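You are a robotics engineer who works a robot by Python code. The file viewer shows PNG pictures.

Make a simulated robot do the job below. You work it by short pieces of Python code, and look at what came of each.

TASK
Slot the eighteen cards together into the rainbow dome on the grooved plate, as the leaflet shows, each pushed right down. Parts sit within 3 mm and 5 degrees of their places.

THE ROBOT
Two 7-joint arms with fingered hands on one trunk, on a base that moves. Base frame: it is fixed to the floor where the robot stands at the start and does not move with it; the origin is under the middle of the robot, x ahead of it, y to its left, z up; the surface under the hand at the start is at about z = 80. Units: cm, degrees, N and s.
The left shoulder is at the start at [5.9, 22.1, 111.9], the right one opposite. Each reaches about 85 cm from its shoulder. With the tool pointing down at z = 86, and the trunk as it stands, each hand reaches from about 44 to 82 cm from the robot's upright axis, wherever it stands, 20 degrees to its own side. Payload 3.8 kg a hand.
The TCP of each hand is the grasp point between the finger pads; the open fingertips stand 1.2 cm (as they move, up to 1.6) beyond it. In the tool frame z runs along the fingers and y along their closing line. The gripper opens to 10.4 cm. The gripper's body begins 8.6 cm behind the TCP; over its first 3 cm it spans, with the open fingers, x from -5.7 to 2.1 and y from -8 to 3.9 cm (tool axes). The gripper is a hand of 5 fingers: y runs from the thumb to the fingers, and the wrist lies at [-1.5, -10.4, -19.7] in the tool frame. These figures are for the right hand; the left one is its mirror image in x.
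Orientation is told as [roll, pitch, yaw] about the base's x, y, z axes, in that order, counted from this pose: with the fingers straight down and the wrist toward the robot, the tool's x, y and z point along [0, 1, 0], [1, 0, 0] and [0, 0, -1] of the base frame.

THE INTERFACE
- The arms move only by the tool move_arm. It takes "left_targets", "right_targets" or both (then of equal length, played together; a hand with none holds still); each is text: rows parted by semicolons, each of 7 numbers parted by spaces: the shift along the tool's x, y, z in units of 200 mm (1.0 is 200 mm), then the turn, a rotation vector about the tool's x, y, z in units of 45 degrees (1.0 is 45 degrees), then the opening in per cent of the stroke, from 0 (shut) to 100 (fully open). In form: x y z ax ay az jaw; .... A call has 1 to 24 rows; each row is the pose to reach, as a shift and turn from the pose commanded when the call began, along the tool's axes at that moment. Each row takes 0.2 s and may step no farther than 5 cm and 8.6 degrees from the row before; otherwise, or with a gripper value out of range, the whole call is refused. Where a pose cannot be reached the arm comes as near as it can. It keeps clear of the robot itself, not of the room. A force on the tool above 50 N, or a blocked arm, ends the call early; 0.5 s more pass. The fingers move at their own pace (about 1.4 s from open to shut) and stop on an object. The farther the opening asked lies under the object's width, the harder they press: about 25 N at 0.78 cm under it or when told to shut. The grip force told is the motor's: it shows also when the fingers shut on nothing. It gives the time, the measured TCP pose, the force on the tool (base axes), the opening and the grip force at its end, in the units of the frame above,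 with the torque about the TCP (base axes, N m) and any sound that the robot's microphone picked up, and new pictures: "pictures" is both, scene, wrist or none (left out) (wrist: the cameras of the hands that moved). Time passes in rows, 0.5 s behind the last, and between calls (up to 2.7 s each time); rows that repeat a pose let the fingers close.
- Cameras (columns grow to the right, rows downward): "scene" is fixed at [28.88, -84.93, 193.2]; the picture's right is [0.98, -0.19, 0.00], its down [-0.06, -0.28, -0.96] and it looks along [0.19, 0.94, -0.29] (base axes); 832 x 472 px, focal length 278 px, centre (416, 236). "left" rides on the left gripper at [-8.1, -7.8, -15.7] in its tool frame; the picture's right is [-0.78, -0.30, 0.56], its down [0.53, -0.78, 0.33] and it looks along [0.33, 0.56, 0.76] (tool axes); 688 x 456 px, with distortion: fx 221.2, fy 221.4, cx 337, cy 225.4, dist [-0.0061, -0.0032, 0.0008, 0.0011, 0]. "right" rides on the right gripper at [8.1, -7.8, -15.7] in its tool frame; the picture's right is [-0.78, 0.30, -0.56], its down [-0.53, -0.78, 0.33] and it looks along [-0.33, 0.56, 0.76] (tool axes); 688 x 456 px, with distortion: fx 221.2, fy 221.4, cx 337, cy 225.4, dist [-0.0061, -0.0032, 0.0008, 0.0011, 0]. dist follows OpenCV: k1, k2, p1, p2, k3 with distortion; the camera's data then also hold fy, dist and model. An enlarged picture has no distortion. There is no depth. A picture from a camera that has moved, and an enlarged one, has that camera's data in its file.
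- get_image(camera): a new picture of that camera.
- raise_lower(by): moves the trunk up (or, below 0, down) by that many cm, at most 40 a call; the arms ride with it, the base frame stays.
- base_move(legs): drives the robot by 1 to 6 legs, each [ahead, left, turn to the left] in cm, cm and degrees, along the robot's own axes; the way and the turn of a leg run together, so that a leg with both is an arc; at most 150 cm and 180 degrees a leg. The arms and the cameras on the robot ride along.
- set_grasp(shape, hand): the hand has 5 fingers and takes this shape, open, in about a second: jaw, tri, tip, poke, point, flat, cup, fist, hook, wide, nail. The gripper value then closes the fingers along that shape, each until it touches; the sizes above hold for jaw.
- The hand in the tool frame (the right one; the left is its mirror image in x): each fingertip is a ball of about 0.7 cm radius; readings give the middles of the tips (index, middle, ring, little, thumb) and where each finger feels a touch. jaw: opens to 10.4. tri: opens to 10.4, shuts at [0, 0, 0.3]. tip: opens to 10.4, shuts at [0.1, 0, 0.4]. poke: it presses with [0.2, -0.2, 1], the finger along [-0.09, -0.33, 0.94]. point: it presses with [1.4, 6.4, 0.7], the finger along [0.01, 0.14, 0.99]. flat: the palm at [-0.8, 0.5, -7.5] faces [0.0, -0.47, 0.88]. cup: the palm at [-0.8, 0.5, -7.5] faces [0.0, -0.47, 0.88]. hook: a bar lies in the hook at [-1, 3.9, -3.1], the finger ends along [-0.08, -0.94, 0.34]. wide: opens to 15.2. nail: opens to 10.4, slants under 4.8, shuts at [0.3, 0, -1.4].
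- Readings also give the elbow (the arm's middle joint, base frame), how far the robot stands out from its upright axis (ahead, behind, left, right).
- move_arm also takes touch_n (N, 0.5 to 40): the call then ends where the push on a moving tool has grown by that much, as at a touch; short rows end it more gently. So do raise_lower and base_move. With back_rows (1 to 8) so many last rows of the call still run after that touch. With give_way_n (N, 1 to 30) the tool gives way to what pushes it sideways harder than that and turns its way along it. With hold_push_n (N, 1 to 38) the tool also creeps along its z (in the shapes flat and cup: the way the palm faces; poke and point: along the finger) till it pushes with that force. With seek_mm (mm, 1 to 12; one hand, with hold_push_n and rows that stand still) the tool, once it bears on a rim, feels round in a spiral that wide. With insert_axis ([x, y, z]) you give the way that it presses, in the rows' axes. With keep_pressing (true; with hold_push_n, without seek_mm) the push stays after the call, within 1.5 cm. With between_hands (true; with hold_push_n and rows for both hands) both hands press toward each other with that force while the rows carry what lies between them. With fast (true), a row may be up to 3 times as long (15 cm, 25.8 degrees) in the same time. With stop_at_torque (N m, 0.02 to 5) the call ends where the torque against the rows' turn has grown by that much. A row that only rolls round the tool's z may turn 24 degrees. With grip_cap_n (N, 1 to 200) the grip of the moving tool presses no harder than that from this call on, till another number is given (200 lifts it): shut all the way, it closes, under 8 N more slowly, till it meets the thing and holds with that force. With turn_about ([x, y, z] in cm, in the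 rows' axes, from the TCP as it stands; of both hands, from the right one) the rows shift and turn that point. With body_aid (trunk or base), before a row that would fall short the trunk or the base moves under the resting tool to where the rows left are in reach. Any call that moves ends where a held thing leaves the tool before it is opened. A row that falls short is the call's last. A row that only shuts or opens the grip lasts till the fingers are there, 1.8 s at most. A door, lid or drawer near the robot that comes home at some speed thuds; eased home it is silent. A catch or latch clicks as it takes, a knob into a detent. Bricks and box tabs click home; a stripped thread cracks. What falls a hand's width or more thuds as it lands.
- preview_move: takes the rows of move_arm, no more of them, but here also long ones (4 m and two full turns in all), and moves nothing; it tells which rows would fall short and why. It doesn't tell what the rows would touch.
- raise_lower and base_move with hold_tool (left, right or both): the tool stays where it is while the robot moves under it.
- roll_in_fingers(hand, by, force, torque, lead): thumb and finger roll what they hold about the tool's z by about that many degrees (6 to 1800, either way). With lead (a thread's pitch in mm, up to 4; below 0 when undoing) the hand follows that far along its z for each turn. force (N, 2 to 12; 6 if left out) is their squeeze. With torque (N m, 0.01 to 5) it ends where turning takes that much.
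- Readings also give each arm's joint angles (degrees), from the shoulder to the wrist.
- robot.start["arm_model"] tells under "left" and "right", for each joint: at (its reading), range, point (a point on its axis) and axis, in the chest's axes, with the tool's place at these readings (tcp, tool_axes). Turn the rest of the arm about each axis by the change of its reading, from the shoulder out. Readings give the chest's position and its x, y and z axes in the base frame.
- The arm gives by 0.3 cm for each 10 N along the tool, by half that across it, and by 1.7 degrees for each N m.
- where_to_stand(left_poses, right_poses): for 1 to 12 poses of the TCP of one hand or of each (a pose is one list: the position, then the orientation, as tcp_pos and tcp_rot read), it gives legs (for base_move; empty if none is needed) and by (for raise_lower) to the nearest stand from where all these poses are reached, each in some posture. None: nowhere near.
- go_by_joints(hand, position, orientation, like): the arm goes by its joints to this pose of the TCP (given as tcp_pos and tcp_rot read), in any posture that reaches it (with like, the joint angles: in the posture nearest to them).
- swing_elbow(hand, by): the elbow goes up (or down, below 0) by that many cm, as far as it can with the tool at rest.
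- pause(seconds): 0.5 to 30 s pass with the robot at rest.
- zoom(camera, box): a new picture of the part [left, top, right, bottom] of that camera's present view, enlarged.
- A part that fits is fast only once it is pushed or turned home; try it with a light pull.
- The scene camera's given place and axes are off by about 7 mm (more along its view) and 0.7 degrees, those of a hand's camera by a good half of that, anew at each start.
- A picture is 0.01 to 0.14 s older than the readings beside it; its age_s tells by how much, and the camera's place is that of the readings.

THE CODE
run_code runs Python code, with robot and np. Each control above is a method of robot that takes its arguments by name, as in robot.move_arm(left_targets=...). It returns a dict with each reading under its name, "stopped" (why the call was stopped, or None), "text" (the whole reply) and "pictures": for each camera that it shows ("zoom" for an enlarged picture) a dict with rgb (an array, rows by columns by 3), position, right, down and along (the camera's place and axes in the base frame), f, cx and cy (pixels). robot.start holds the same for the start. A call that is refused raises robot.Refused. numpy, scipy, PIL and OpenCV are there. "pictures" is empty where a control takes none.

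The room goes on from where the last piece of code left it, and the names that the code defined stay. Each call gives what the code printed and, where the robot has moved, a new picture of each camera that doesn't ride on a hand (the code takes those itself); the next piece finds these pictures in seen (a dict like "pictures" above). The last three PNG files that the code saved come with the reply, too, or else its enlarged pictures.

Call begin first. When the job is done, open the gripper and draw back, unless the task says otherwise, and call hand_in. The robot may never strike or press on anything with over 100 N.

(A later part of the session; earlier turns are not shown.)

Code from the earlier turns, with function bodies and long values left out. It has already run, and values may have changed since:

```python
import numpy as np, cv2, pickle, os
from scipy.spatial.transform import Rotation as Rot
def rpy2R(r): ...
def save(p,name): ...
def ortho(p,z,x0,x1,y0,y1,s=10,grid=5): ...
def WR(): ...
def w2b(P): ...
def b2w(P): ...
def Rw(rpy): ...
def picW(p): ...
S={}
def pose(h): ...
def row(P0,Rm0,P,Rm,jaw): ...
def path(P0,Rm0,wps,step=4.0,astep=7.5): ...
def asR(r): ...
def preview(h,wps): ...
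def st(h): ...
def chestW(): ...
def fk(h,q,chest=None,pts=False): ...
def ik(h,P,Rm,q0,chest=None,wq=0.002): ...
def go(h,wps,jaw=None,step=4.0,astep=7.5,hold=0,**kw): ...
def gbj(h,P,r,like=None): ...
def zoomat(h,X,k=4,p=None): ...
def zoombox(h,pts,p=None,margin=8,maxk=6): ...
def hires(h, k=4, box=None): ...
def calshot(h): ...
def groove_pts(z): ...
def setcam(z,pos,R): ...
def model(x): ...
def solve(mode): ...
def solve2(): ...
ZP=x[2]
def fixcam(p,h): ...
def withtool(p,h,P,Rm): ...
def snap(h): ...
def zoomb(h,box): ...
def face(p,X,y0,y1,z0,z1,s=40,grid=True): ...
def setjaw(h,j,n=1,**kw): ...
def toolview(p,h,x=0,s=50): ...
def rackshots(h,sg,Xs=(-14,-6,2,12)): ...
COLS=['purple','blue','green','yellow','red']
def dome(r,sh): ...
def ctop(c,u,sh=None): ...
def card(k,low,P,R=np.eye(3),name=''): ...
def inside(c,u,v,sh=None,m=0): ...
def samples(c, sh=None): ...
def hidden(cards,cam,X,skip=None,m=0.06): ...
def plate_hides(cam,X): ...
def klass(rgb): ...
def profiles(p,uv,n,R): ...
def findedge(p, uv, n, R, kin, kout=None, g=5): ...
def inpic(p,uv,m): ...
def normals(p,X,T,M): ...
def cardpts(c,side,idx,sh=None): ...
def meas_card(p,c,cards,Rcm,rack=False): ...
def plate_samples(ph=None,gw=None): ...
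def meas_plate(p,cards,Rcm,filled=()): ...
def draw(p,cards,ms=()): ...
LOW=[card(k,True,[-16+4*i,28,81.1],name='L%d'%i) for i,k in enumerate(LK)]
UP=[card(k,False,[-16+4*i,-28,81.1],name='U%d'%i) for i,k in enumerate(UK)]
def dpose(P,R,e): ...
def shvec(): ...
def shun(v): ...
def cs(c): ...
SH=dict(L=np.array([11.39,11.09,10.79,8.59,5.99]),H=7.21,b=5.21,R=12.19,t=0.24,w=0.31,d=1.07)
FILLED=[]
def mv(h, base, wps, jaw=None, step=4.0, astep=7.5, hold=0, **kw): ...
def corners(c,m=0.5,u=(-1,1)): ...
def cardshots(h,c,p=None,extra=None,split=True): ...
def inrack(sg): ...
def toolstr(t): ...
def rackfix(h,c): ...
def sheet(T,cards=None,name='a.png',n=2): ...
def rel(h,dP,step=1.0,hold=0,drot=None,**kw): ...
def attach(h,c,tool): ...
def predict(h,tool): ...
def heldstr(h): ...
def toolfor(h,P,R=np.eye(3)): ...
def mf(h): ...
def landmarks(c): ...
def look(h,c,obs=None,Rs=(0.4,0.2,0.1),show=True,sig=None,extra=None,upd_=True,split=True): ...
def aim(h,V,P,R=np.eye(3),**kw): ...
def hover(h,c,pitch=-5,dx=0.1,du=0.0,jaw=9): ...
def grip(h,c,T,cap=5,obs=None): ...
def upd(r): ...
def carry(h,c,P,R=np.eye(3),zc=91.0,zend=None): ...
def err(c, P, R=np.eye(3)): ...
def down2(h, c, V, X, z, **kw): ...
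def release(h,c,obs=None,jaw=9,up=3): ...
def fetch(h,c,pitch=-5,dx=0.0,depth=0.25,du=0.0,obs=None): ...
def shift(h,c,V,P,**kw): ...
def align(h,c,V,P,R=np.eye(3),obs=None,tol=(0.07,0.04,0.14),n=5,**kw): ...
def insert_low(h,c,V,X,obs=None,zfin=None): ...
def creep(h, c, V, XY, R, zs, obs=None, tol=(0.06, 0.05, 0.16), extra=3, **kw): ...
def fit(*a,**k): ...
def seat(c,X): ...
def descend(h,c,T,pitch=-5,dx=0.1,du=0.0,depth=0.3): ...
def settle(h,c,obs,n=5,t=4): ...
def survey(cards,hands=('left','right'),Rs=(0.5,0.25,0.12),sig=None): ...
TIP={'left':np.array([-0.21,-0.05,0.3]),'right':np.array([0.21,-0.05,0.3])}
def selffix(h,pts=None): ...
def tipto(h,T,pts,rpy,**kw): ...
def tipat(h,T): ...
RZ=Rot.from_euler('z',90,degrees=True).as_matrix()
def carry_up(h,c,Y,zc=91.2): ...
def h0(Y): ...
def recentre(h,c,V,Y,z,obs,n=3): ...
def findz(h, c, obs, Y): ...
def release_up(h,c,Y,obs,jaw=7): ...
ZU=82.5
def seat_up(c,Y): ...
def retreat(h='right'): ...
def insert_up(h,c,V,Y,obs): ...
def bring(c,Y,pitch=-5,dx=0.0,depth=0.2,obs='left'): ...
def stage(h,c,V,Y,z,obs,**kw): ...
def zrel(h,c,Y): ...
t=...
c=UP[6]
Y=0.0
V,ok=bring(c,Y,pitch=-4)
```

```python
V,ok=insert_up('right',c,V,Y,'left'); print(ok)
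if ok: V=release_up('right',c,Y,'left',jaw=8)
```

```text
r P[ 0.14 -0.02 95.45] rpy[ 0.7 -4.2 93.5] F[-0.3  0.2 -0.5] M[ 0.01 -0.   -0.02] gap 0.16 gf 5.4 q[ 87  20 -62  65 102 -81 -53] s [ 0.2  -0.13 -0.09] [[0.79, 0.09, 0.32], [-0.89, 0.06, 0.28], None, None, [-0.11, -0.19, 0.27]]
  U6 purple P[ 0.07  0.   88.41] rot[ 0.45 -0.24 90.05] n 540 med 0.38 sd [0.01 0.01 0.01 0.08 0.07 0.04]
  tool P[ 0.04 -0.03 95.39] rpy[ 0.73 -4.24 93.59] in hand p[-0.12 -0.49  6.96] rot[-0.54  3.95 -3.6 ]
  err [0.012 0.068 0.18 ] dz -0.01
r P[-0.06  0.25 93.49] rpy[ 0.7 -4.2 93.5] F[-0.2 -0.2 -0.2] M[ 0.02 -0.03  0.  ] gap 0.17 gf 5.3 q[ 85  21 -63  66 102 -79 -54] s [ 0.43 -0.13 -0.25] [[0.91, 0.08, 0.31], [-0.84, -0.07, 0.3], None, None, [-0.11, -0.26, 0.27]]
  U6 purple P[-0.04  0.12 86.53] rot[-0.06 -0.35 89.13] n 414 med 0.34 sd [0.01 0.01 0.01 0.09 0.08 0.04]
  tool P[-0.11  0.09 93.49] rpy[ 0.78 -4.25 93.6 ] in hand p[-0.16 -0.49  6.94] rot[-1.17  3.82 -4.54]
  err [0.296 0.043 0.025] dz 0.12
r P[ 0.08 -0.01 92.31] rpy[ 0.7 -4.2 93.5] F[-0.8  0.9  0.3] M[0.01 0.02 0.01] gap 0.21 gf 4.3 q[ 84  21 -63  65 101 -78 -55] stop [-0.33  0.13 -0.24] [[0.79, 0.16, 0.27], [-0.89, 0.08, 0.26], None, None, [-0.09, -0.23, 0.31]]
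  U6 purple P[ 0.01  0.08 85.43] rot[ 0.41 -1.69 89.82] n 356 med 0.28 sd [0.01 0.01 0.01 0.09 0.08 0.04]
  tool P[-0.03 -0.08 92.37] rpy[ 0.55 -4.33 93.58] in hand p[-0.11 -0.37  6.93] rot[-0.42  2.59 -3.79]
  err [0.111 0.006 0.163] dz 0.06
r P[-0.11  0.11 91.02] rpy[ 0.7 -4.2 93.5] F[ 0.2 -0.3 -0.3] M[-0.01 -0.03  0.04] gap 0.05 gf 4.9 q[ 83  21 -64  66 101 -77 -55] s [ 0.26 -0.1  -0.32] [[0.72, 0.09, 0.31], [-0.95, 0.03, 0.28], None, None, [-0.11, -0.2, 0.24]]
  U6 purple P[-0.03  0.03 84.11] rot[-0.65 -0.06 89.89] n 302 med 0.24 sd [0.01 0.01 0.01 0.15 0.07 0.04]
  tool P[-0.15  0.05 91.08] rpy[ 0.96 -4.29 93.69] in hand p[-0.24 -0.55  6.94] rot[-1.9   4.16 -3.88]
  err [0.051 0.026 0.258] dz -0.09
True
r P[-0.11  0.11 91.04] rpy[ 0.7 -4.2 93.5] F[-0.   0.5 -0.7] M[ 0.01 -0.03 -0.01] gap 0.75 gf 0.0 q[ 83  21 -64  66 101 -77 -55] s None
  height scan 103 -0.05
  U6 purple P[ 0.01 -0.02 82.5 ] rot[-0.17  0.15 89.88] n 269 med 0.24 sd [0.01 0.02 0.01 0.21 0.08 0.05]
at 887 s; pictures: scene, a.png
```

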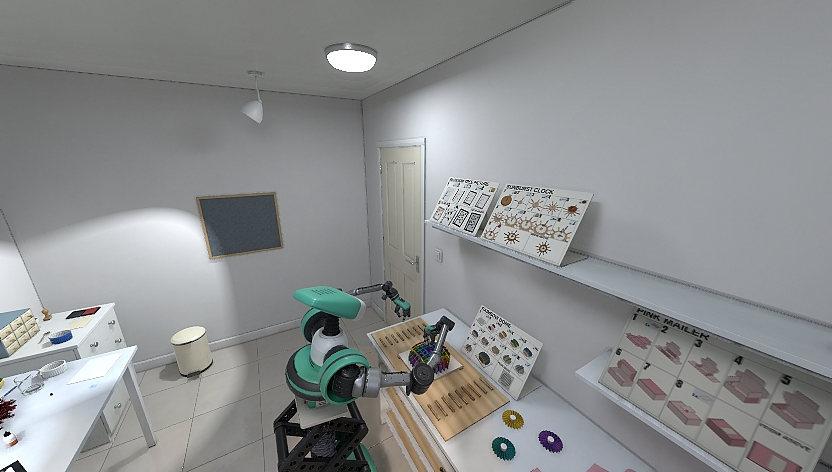

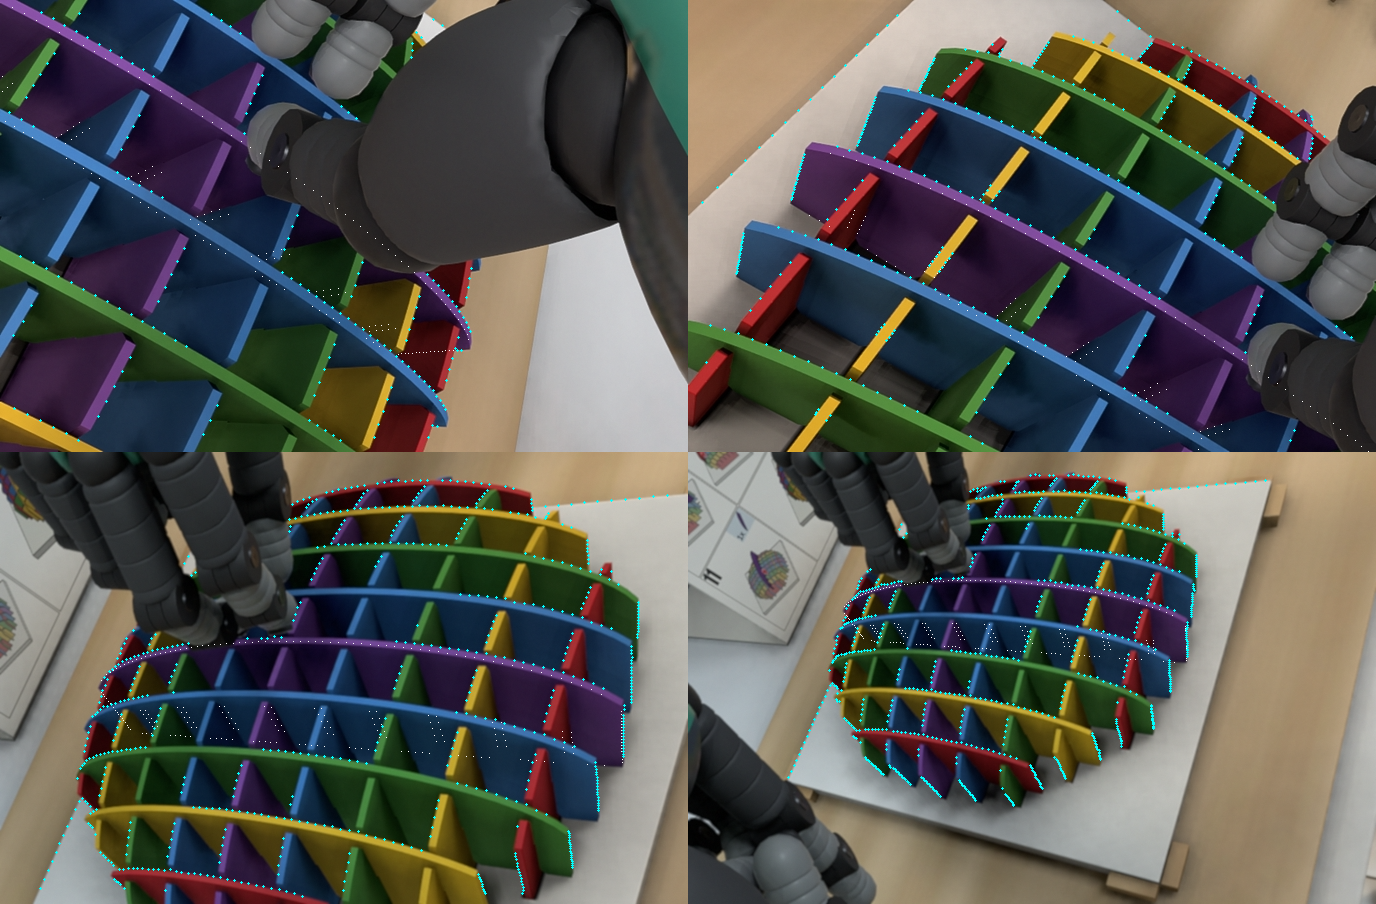

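```python
seat_up(c,Y)
P,Rm=pose('right'); go('right',[([P[0],P[1],97],Rm),([2,-22,98],[12,0,55])],jaw=9); print(st('right'))
rp=[0,-8,0]; print(S['left_shape'],S['left_fingertips'][0])
go('left',[([-1.2,12,97],rp),([-1.2,9.8,92],rp)],hold=1)
for X_,Y_ in [(-1.2,2.4*j) for j in(4,3,2,1)]+[(0,1.2)]+[(-1.2,2.4*j) for j in(0,-1,-2,-3,-4)]:
    top=ZU+dome(np.hypot(X_,Y_),SH); Rm=rpy2R(rp)
    P0=pose('left')[0]; zs=max(P0[2],top+2.2)
    go('left',[([P0[0],P0[1],zs],rp),(np.array([X_,Y_,zs-0.3])-Rm@TIP['left'],rp)],hold=1,step=1.5)
    T=selffix('left'); tipto('left',T,[[X_,Y_,top+1.05]],rp,step=0.3,touch_n=3); T=selffix('left')
    r=tipto('left',T,[[X_,Y_,top+0.25]],rp,step=0.05,touch_n=3); f=mf('left'); T=selffix('left'); tp=tipat('left',T)
    print('  at',X_,round(Y_,1),'tip',np.round(tp,2),'over top %.2f'%(tp[2]-top),'F',f,'stopped' if r['stopped'] else 'no stop')
    rel('left',[0,0,1.8],step=0.6)
```

```text
r P[  2.05 -22.46  97.96] rpy[12.1 -0.2 54.9] F[-0.4 -0.3  0.1] M[-0.02 -0.    0.03] gap 0.90 gf 0.1 q[ 86  47 -58  70 103 -82 -30] stop=None
poke [-0.21, 0.0, 0.3]
STOP stopped in row 11 (left hand): the force on the tool changed by as much as was asked; the commanded pose now lies on the row's line, as far along as the tool got
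  at -1.2 9.6 tip [-1.31  9.65 88.45] over top 0.78 F [-0.81 -1.09  2.4 ] stopped
STOP stopped in row 14 (left hand): the force on the tool changed by as much as was asked; the commanded pose now lies on the row's line, as far along as the tool got
  at -1.2 7.2 tip [-1.23  7.16 89.36] over top 0.69 F [0.58 0.43 1.7 ] stopped
STOP stopped in row 14 (left hand): the force on the tool changed by as much as was asked; the commanded pose now lies on the row's line, as far along as the tool got
  at -1.2 4.8 tip [-1.19  4.86 90.  ] over top 0.73 F [-1.24 -0.19  2.5 ] stopped
STOP stopped in row 12 (left hand): the force on the tool changed by as much as was asked; the commanded pose now lies on the row's line, as far along as the tool got
  at -1.2 2.4 tip [-1.25  2.31 90.29] over top 0.71 F [ 0.22 -0.29  2.1 ] stopped
STOP stopped in row 14 (left hand): the force on the tool changed by as much as was asked; the commanded pose now lies on the row's line, as far along as the tool got
  at 0 1.2 tip [ 0.1   1.07 90.25] over top 0.57 F [0.13 0.38 1.1 ] stopped
STOP stopped in row 11 (left hand): the force on the tool changed by as much as was asked; the commanded pose now lies on the row's line, as far along as the tool got
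  at -1.2 0.0 tip [-1.15 -0.   90.39] over top 0.71 F [-0.57 -0.11  1.  ] stopped
STOP stopped in row 8 (left hand): the force on the tool changed by as much as was asked; the commanded pose now lies on the row's line, as far along as the tool got
  at -1.2 -2.4 tip [-1.3  -2.33 90.31] over top 0.72 F [ 1.23 -0.12  1.1 ] stopped
STOP stopped in row 13 (left hand): the force on the tool changed by as much as was asked; the commanded pose now lies on the row's line, as far along as the tool got
  at -1.2 -4.8 tip [-1.23 -4.77 89.94] over top 0.68 F [-0.23 -0.34  1.5 ] stopped
STOP stopped in row 10 (left hand): the force on the tool changed by as much as was asked; the commanded pose now lies on the row's line, as far along as the tool got
  at -1.2 -7.2 tip [-1.21 -7.27 89.46] over top 0.79 F [-0.17  0.7   0.7 ] stopped
STOP stopped in row 10 (left hand): the force on the tool changed by as much as was asked; the commanded pose now lies on the row's line, as far along as the tool got
  at -1.2 -9.6 tip [-1.19 -9.66 88.48] over top 0.81 F [ 0.69 -0.14  0.7 ] stopped
at 959 s; pictures: scene, 2590_zoom.png, 2593_zoom.png, 2594_zoom.png
```

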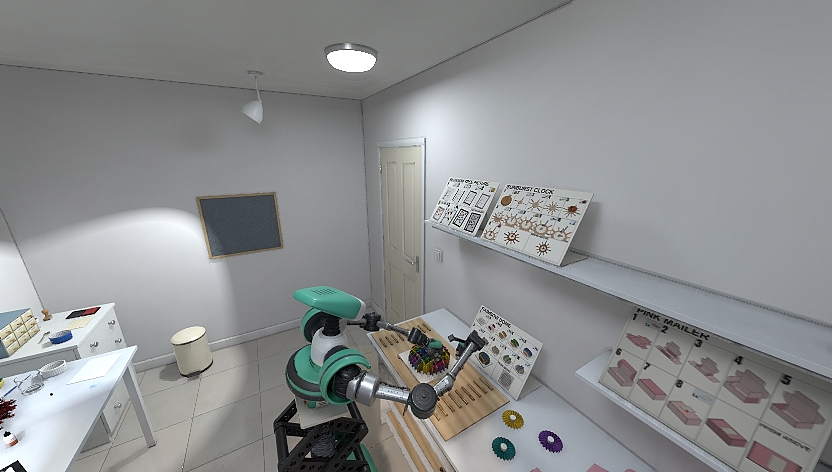

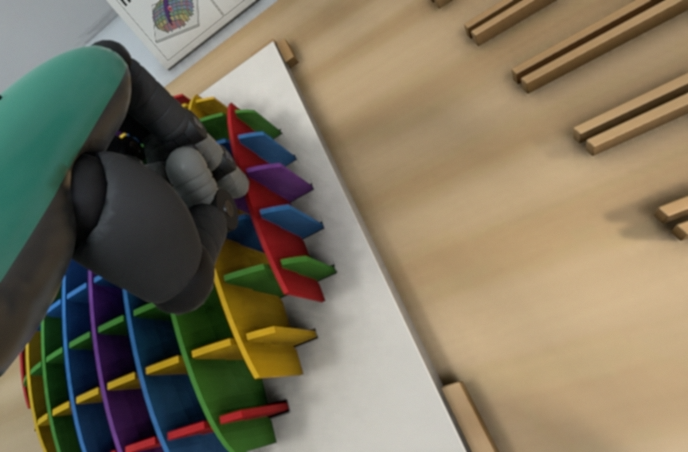

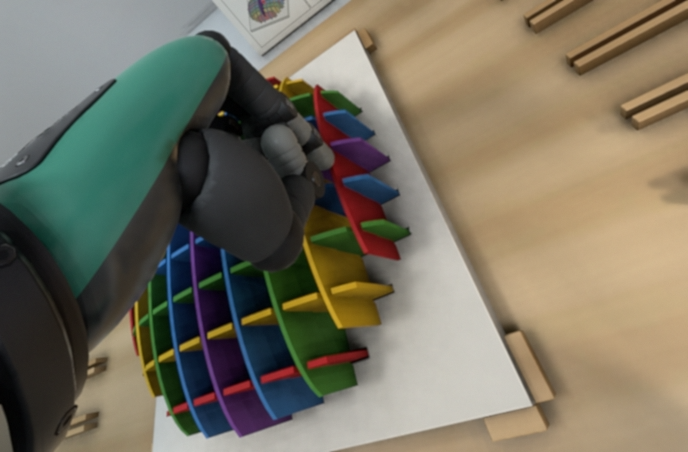

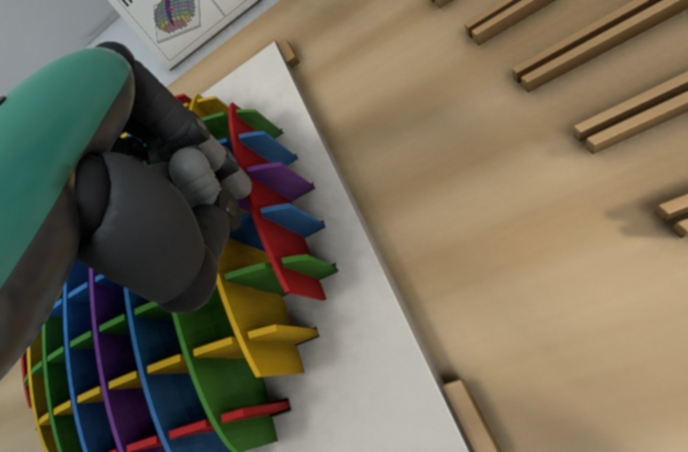

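```python
P,Rm=pose('left'); go('left',[([P[0],P[1],98],Rm),([-6,18,99],[-5,0,-30])]); upd(robot.pause(seconds=1))
def shots(h):
    p=snap(h); T=[zoombox(h,[[x_,y_,z_] for x_ in xs for y_ in ys for z_ in(ZP,88.5)],p,maxk=4) for xs in((-12,1),(-1,12)) for ys in((-12,1),(-1,12))]
    T.append(zoombox(h,[[x_,y_,z_] for x_ in(-13.2,13.2) for y_ in(-13.2,13.2) for z_ in(ZP,86)],p)); return T
VV=[shots('left'),shots('right')]
go('left',[([5,21,99],[-8,0,-55])]); go('right',[([-2,-22,100],[0,0,30]),([-8,-12,101],[0,0,5])]); upd(robot.pause(seconds=1))
VV+=[shots('left'),shots('right')]
order=sorted(LOW,key=lambda d:d['P'][0])+sorted(UP,key=lambda d:d['P'][1]); nom=[(d['P'].copy(),d['R'].copy()) for d in order]
fit(VV,order,Rs=(0.4,0.2,0.1),filled=FILLED,sig=[np.array([.3,.3,.3,3,3,3])]*18,verbose=False)
for d,(P,R) in zip(order,nom): print('lower' if d['low'] else 'upper',COLS[d['k']].ljust(6),np.round(P[:2],1),'off mm',np.round((d['P']-P)*10,1),'deg %.1f'%np.degrees(Rot.from_matrix(d['R']@R.T).magnitude()),'n',d['n'],'med %.2f'%d['med'])
save(np.vstack([np.hstack([v[-1]['rgb'][:452] for v in VV[:2]]),np.hstack([v[-1]['rgb'][:452] for v in VV[2:]])]),'a.png')
```

```text
lower red    [-9.6  0. ] off mm [-0.   0.   1.2] deg 0.3 n 486 med 0.22
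lower yellow [-7.2  0. ] off mm [-0.2 -0.1  1.1] deg 0.5 n 449 med 0.21
lower green  [-4.8  0. ] off mm [-0.9  0.8  0.7] deg 0.8 n 392 med 0.29
lower blue   [-2.4  0. ] off mm [0.2 0.5 0.3] deg 0.1 n 543 med 0.30
lower purple [0. 0.] off mm [0.1 0.5 0.1] deg 0.2 n 740 med 0.27
lower blue   [2.4 0. ] off mm [0.  0.4 0.4] deg 0.1 n 585 med 0.32
lower green  [4.8 0. ] off mm [-0.   0.4  0. ] deg 0.2 n 512 med 0.17
lower yellow [7.2 0. ] off mm [-0.1  0.1  0.3] deg 0.3 n 560 med 0.26
lower red    [9.6 0. ] off mm [ 0.1  0.1 -0.8] deg 0.7 n 337 med 0.33
upper red    [ 0.  -9.6] off mm [-0.2  0.2  0.1] deg 0.4 n 605 med 0.25
upper yellow [ 0.  -7.2] off mm [-0.3  0.3  0.3] deg 0.0 n 753 med 0.28
upper green  [ 0.  -4.8] off mm [-0.1  0.5  0.1] deg 0.0 n 641 med 0.24
upper blue   [ 0.  -2.4] off mm [-0.3 -0.1  0.5] deg 0.5 n 767 med 0.41
upper purple [0. 0.] off mm [-0.3  0.   0.2] deg 0.4 n 1271 med 0.31
upper blue   [0.  2.4] off mm [-0.3 -0.1  0.2] deg 0.5 n 844 med 0.31
upper green  [0.  4.8] off mm [-0.2  0.   0.1] deg 0.5 n 920 med 0.22
upper yellow [0.  7.2] off mm [-0.2  0.2  0.2] deg 0.3 n 757 med 0.25
upper red    [0.  9.6] off mm [-0.1 -0.   0.1] deg 0.5 n 617 med 0.20
at 967 s; pictures: scene, a.png
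```

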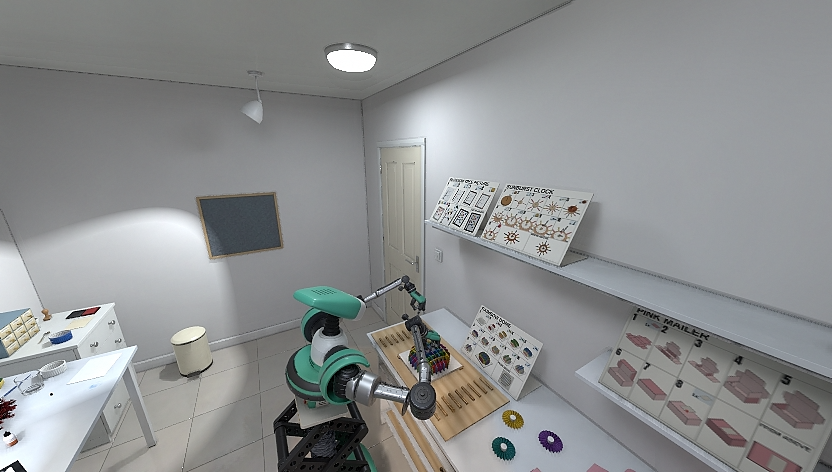

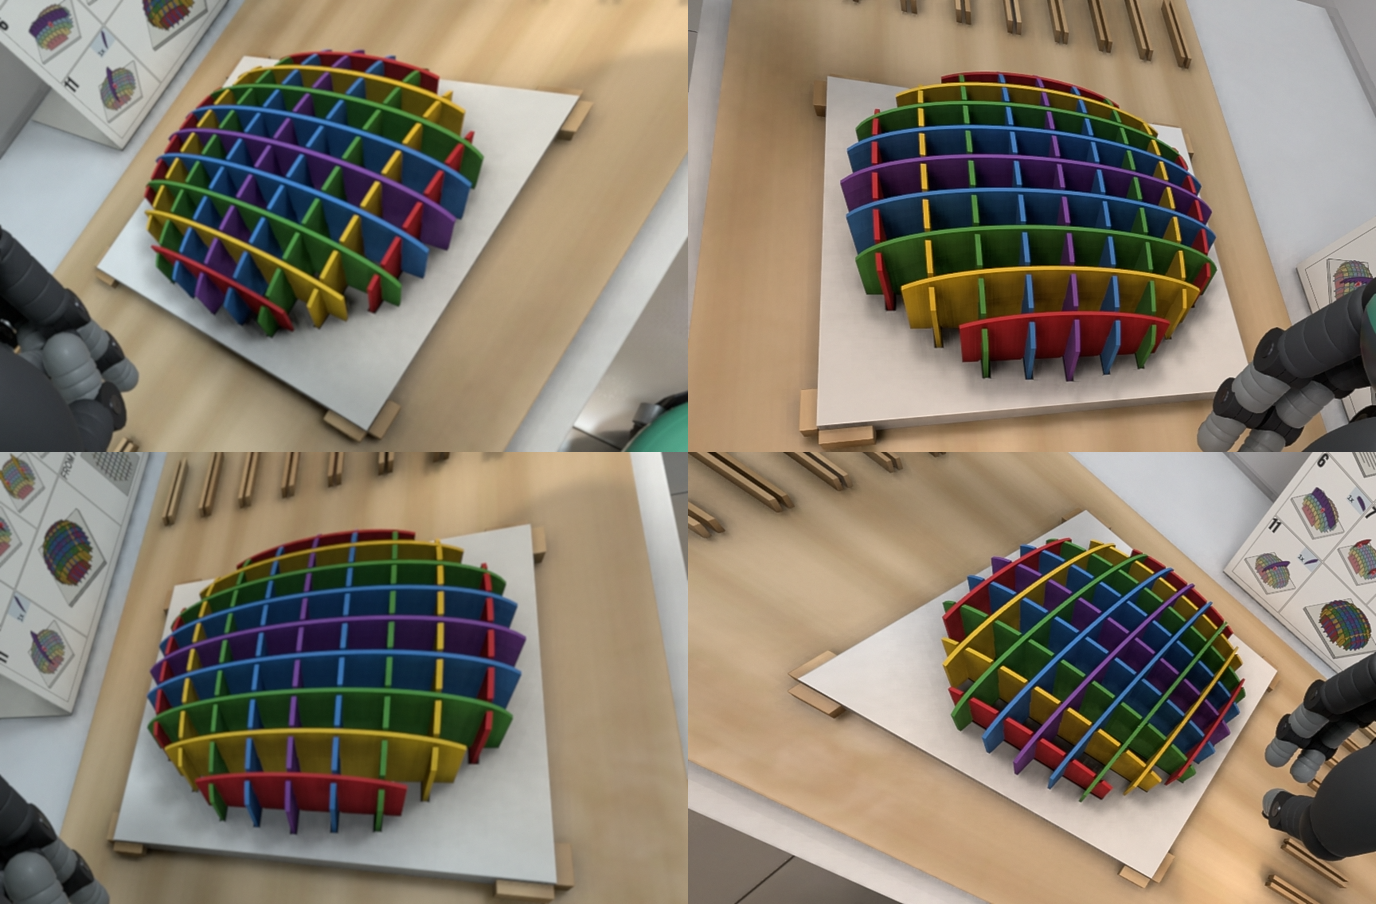

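```python
go('right',[([-6,-34,104],[0,0,0])]); go('left',[([-6,34,104],[0,0,0])])
for h in('left','right'):
    upd(robot.set_grasp(shape='jaw',hand=h)); setjaw(h,100,2)
upd(robot.pause(seconds=2)); print(st('left')); print(st('right'))
save(robot.zoom(camera='scene',box=[370,295,590,470])['pictures']['zoom'],'a.png')
save(robot.zoom(camera='scene',box=[385,325,475,385])['pictures']['zoom'],'b.png')
```

```text
l P[ -6.05  33.99 103.97] rpy[ 0.   0.1 -0.3] F[-0.1  0.5 -0.4] M[ 0.05  0.02 -0.01] gap 10.26 gf 0.0 q[ 70  75 -37 113  72 -84  31] stop=None
r P[ -6.1  -34.39 103.88] rpy[0.  0.4 0.1] F[-0.9 -0.8  1. ] M[-0.03  0.01  0.03] gap 9.67 gf 0.0 q[ 88  78 -57 112  76 -79  31] stop=None
at 978 s; pictures: scene, a.png, b.png
```

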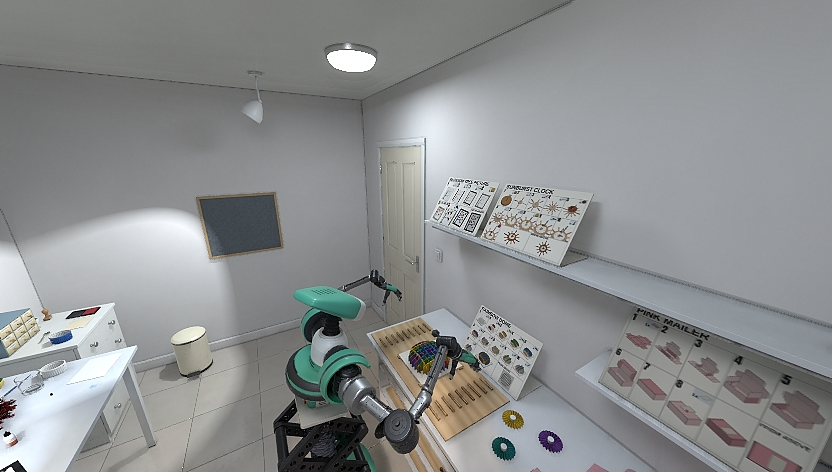

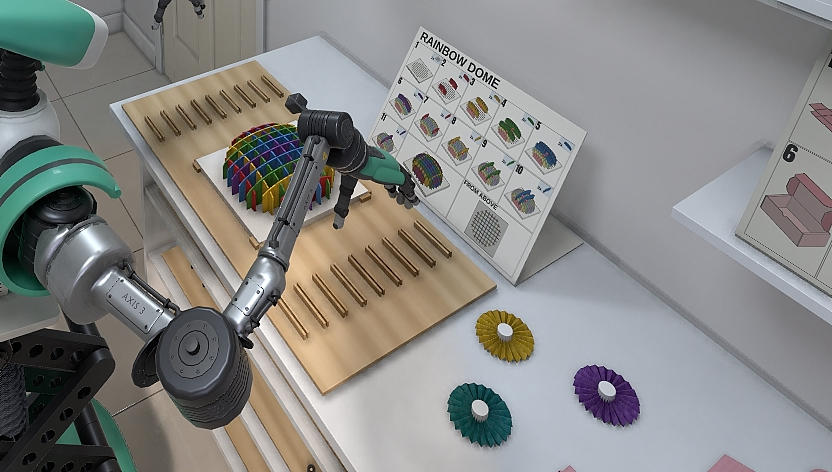

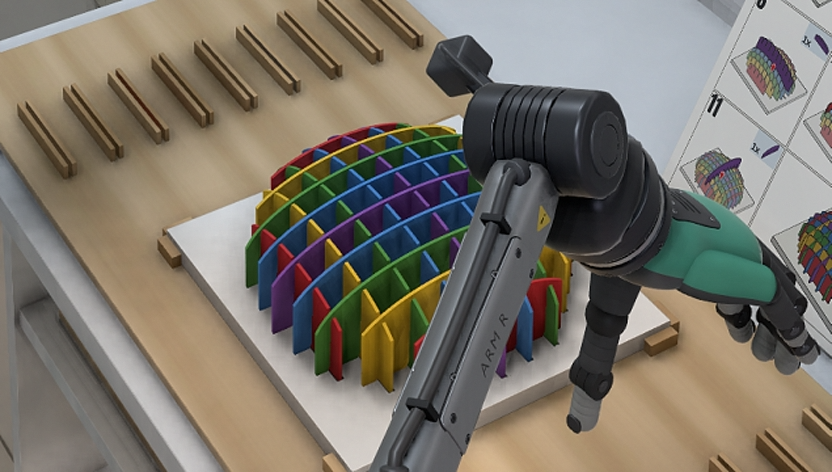

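Request:
hand_in()

```text
Handed in.
```

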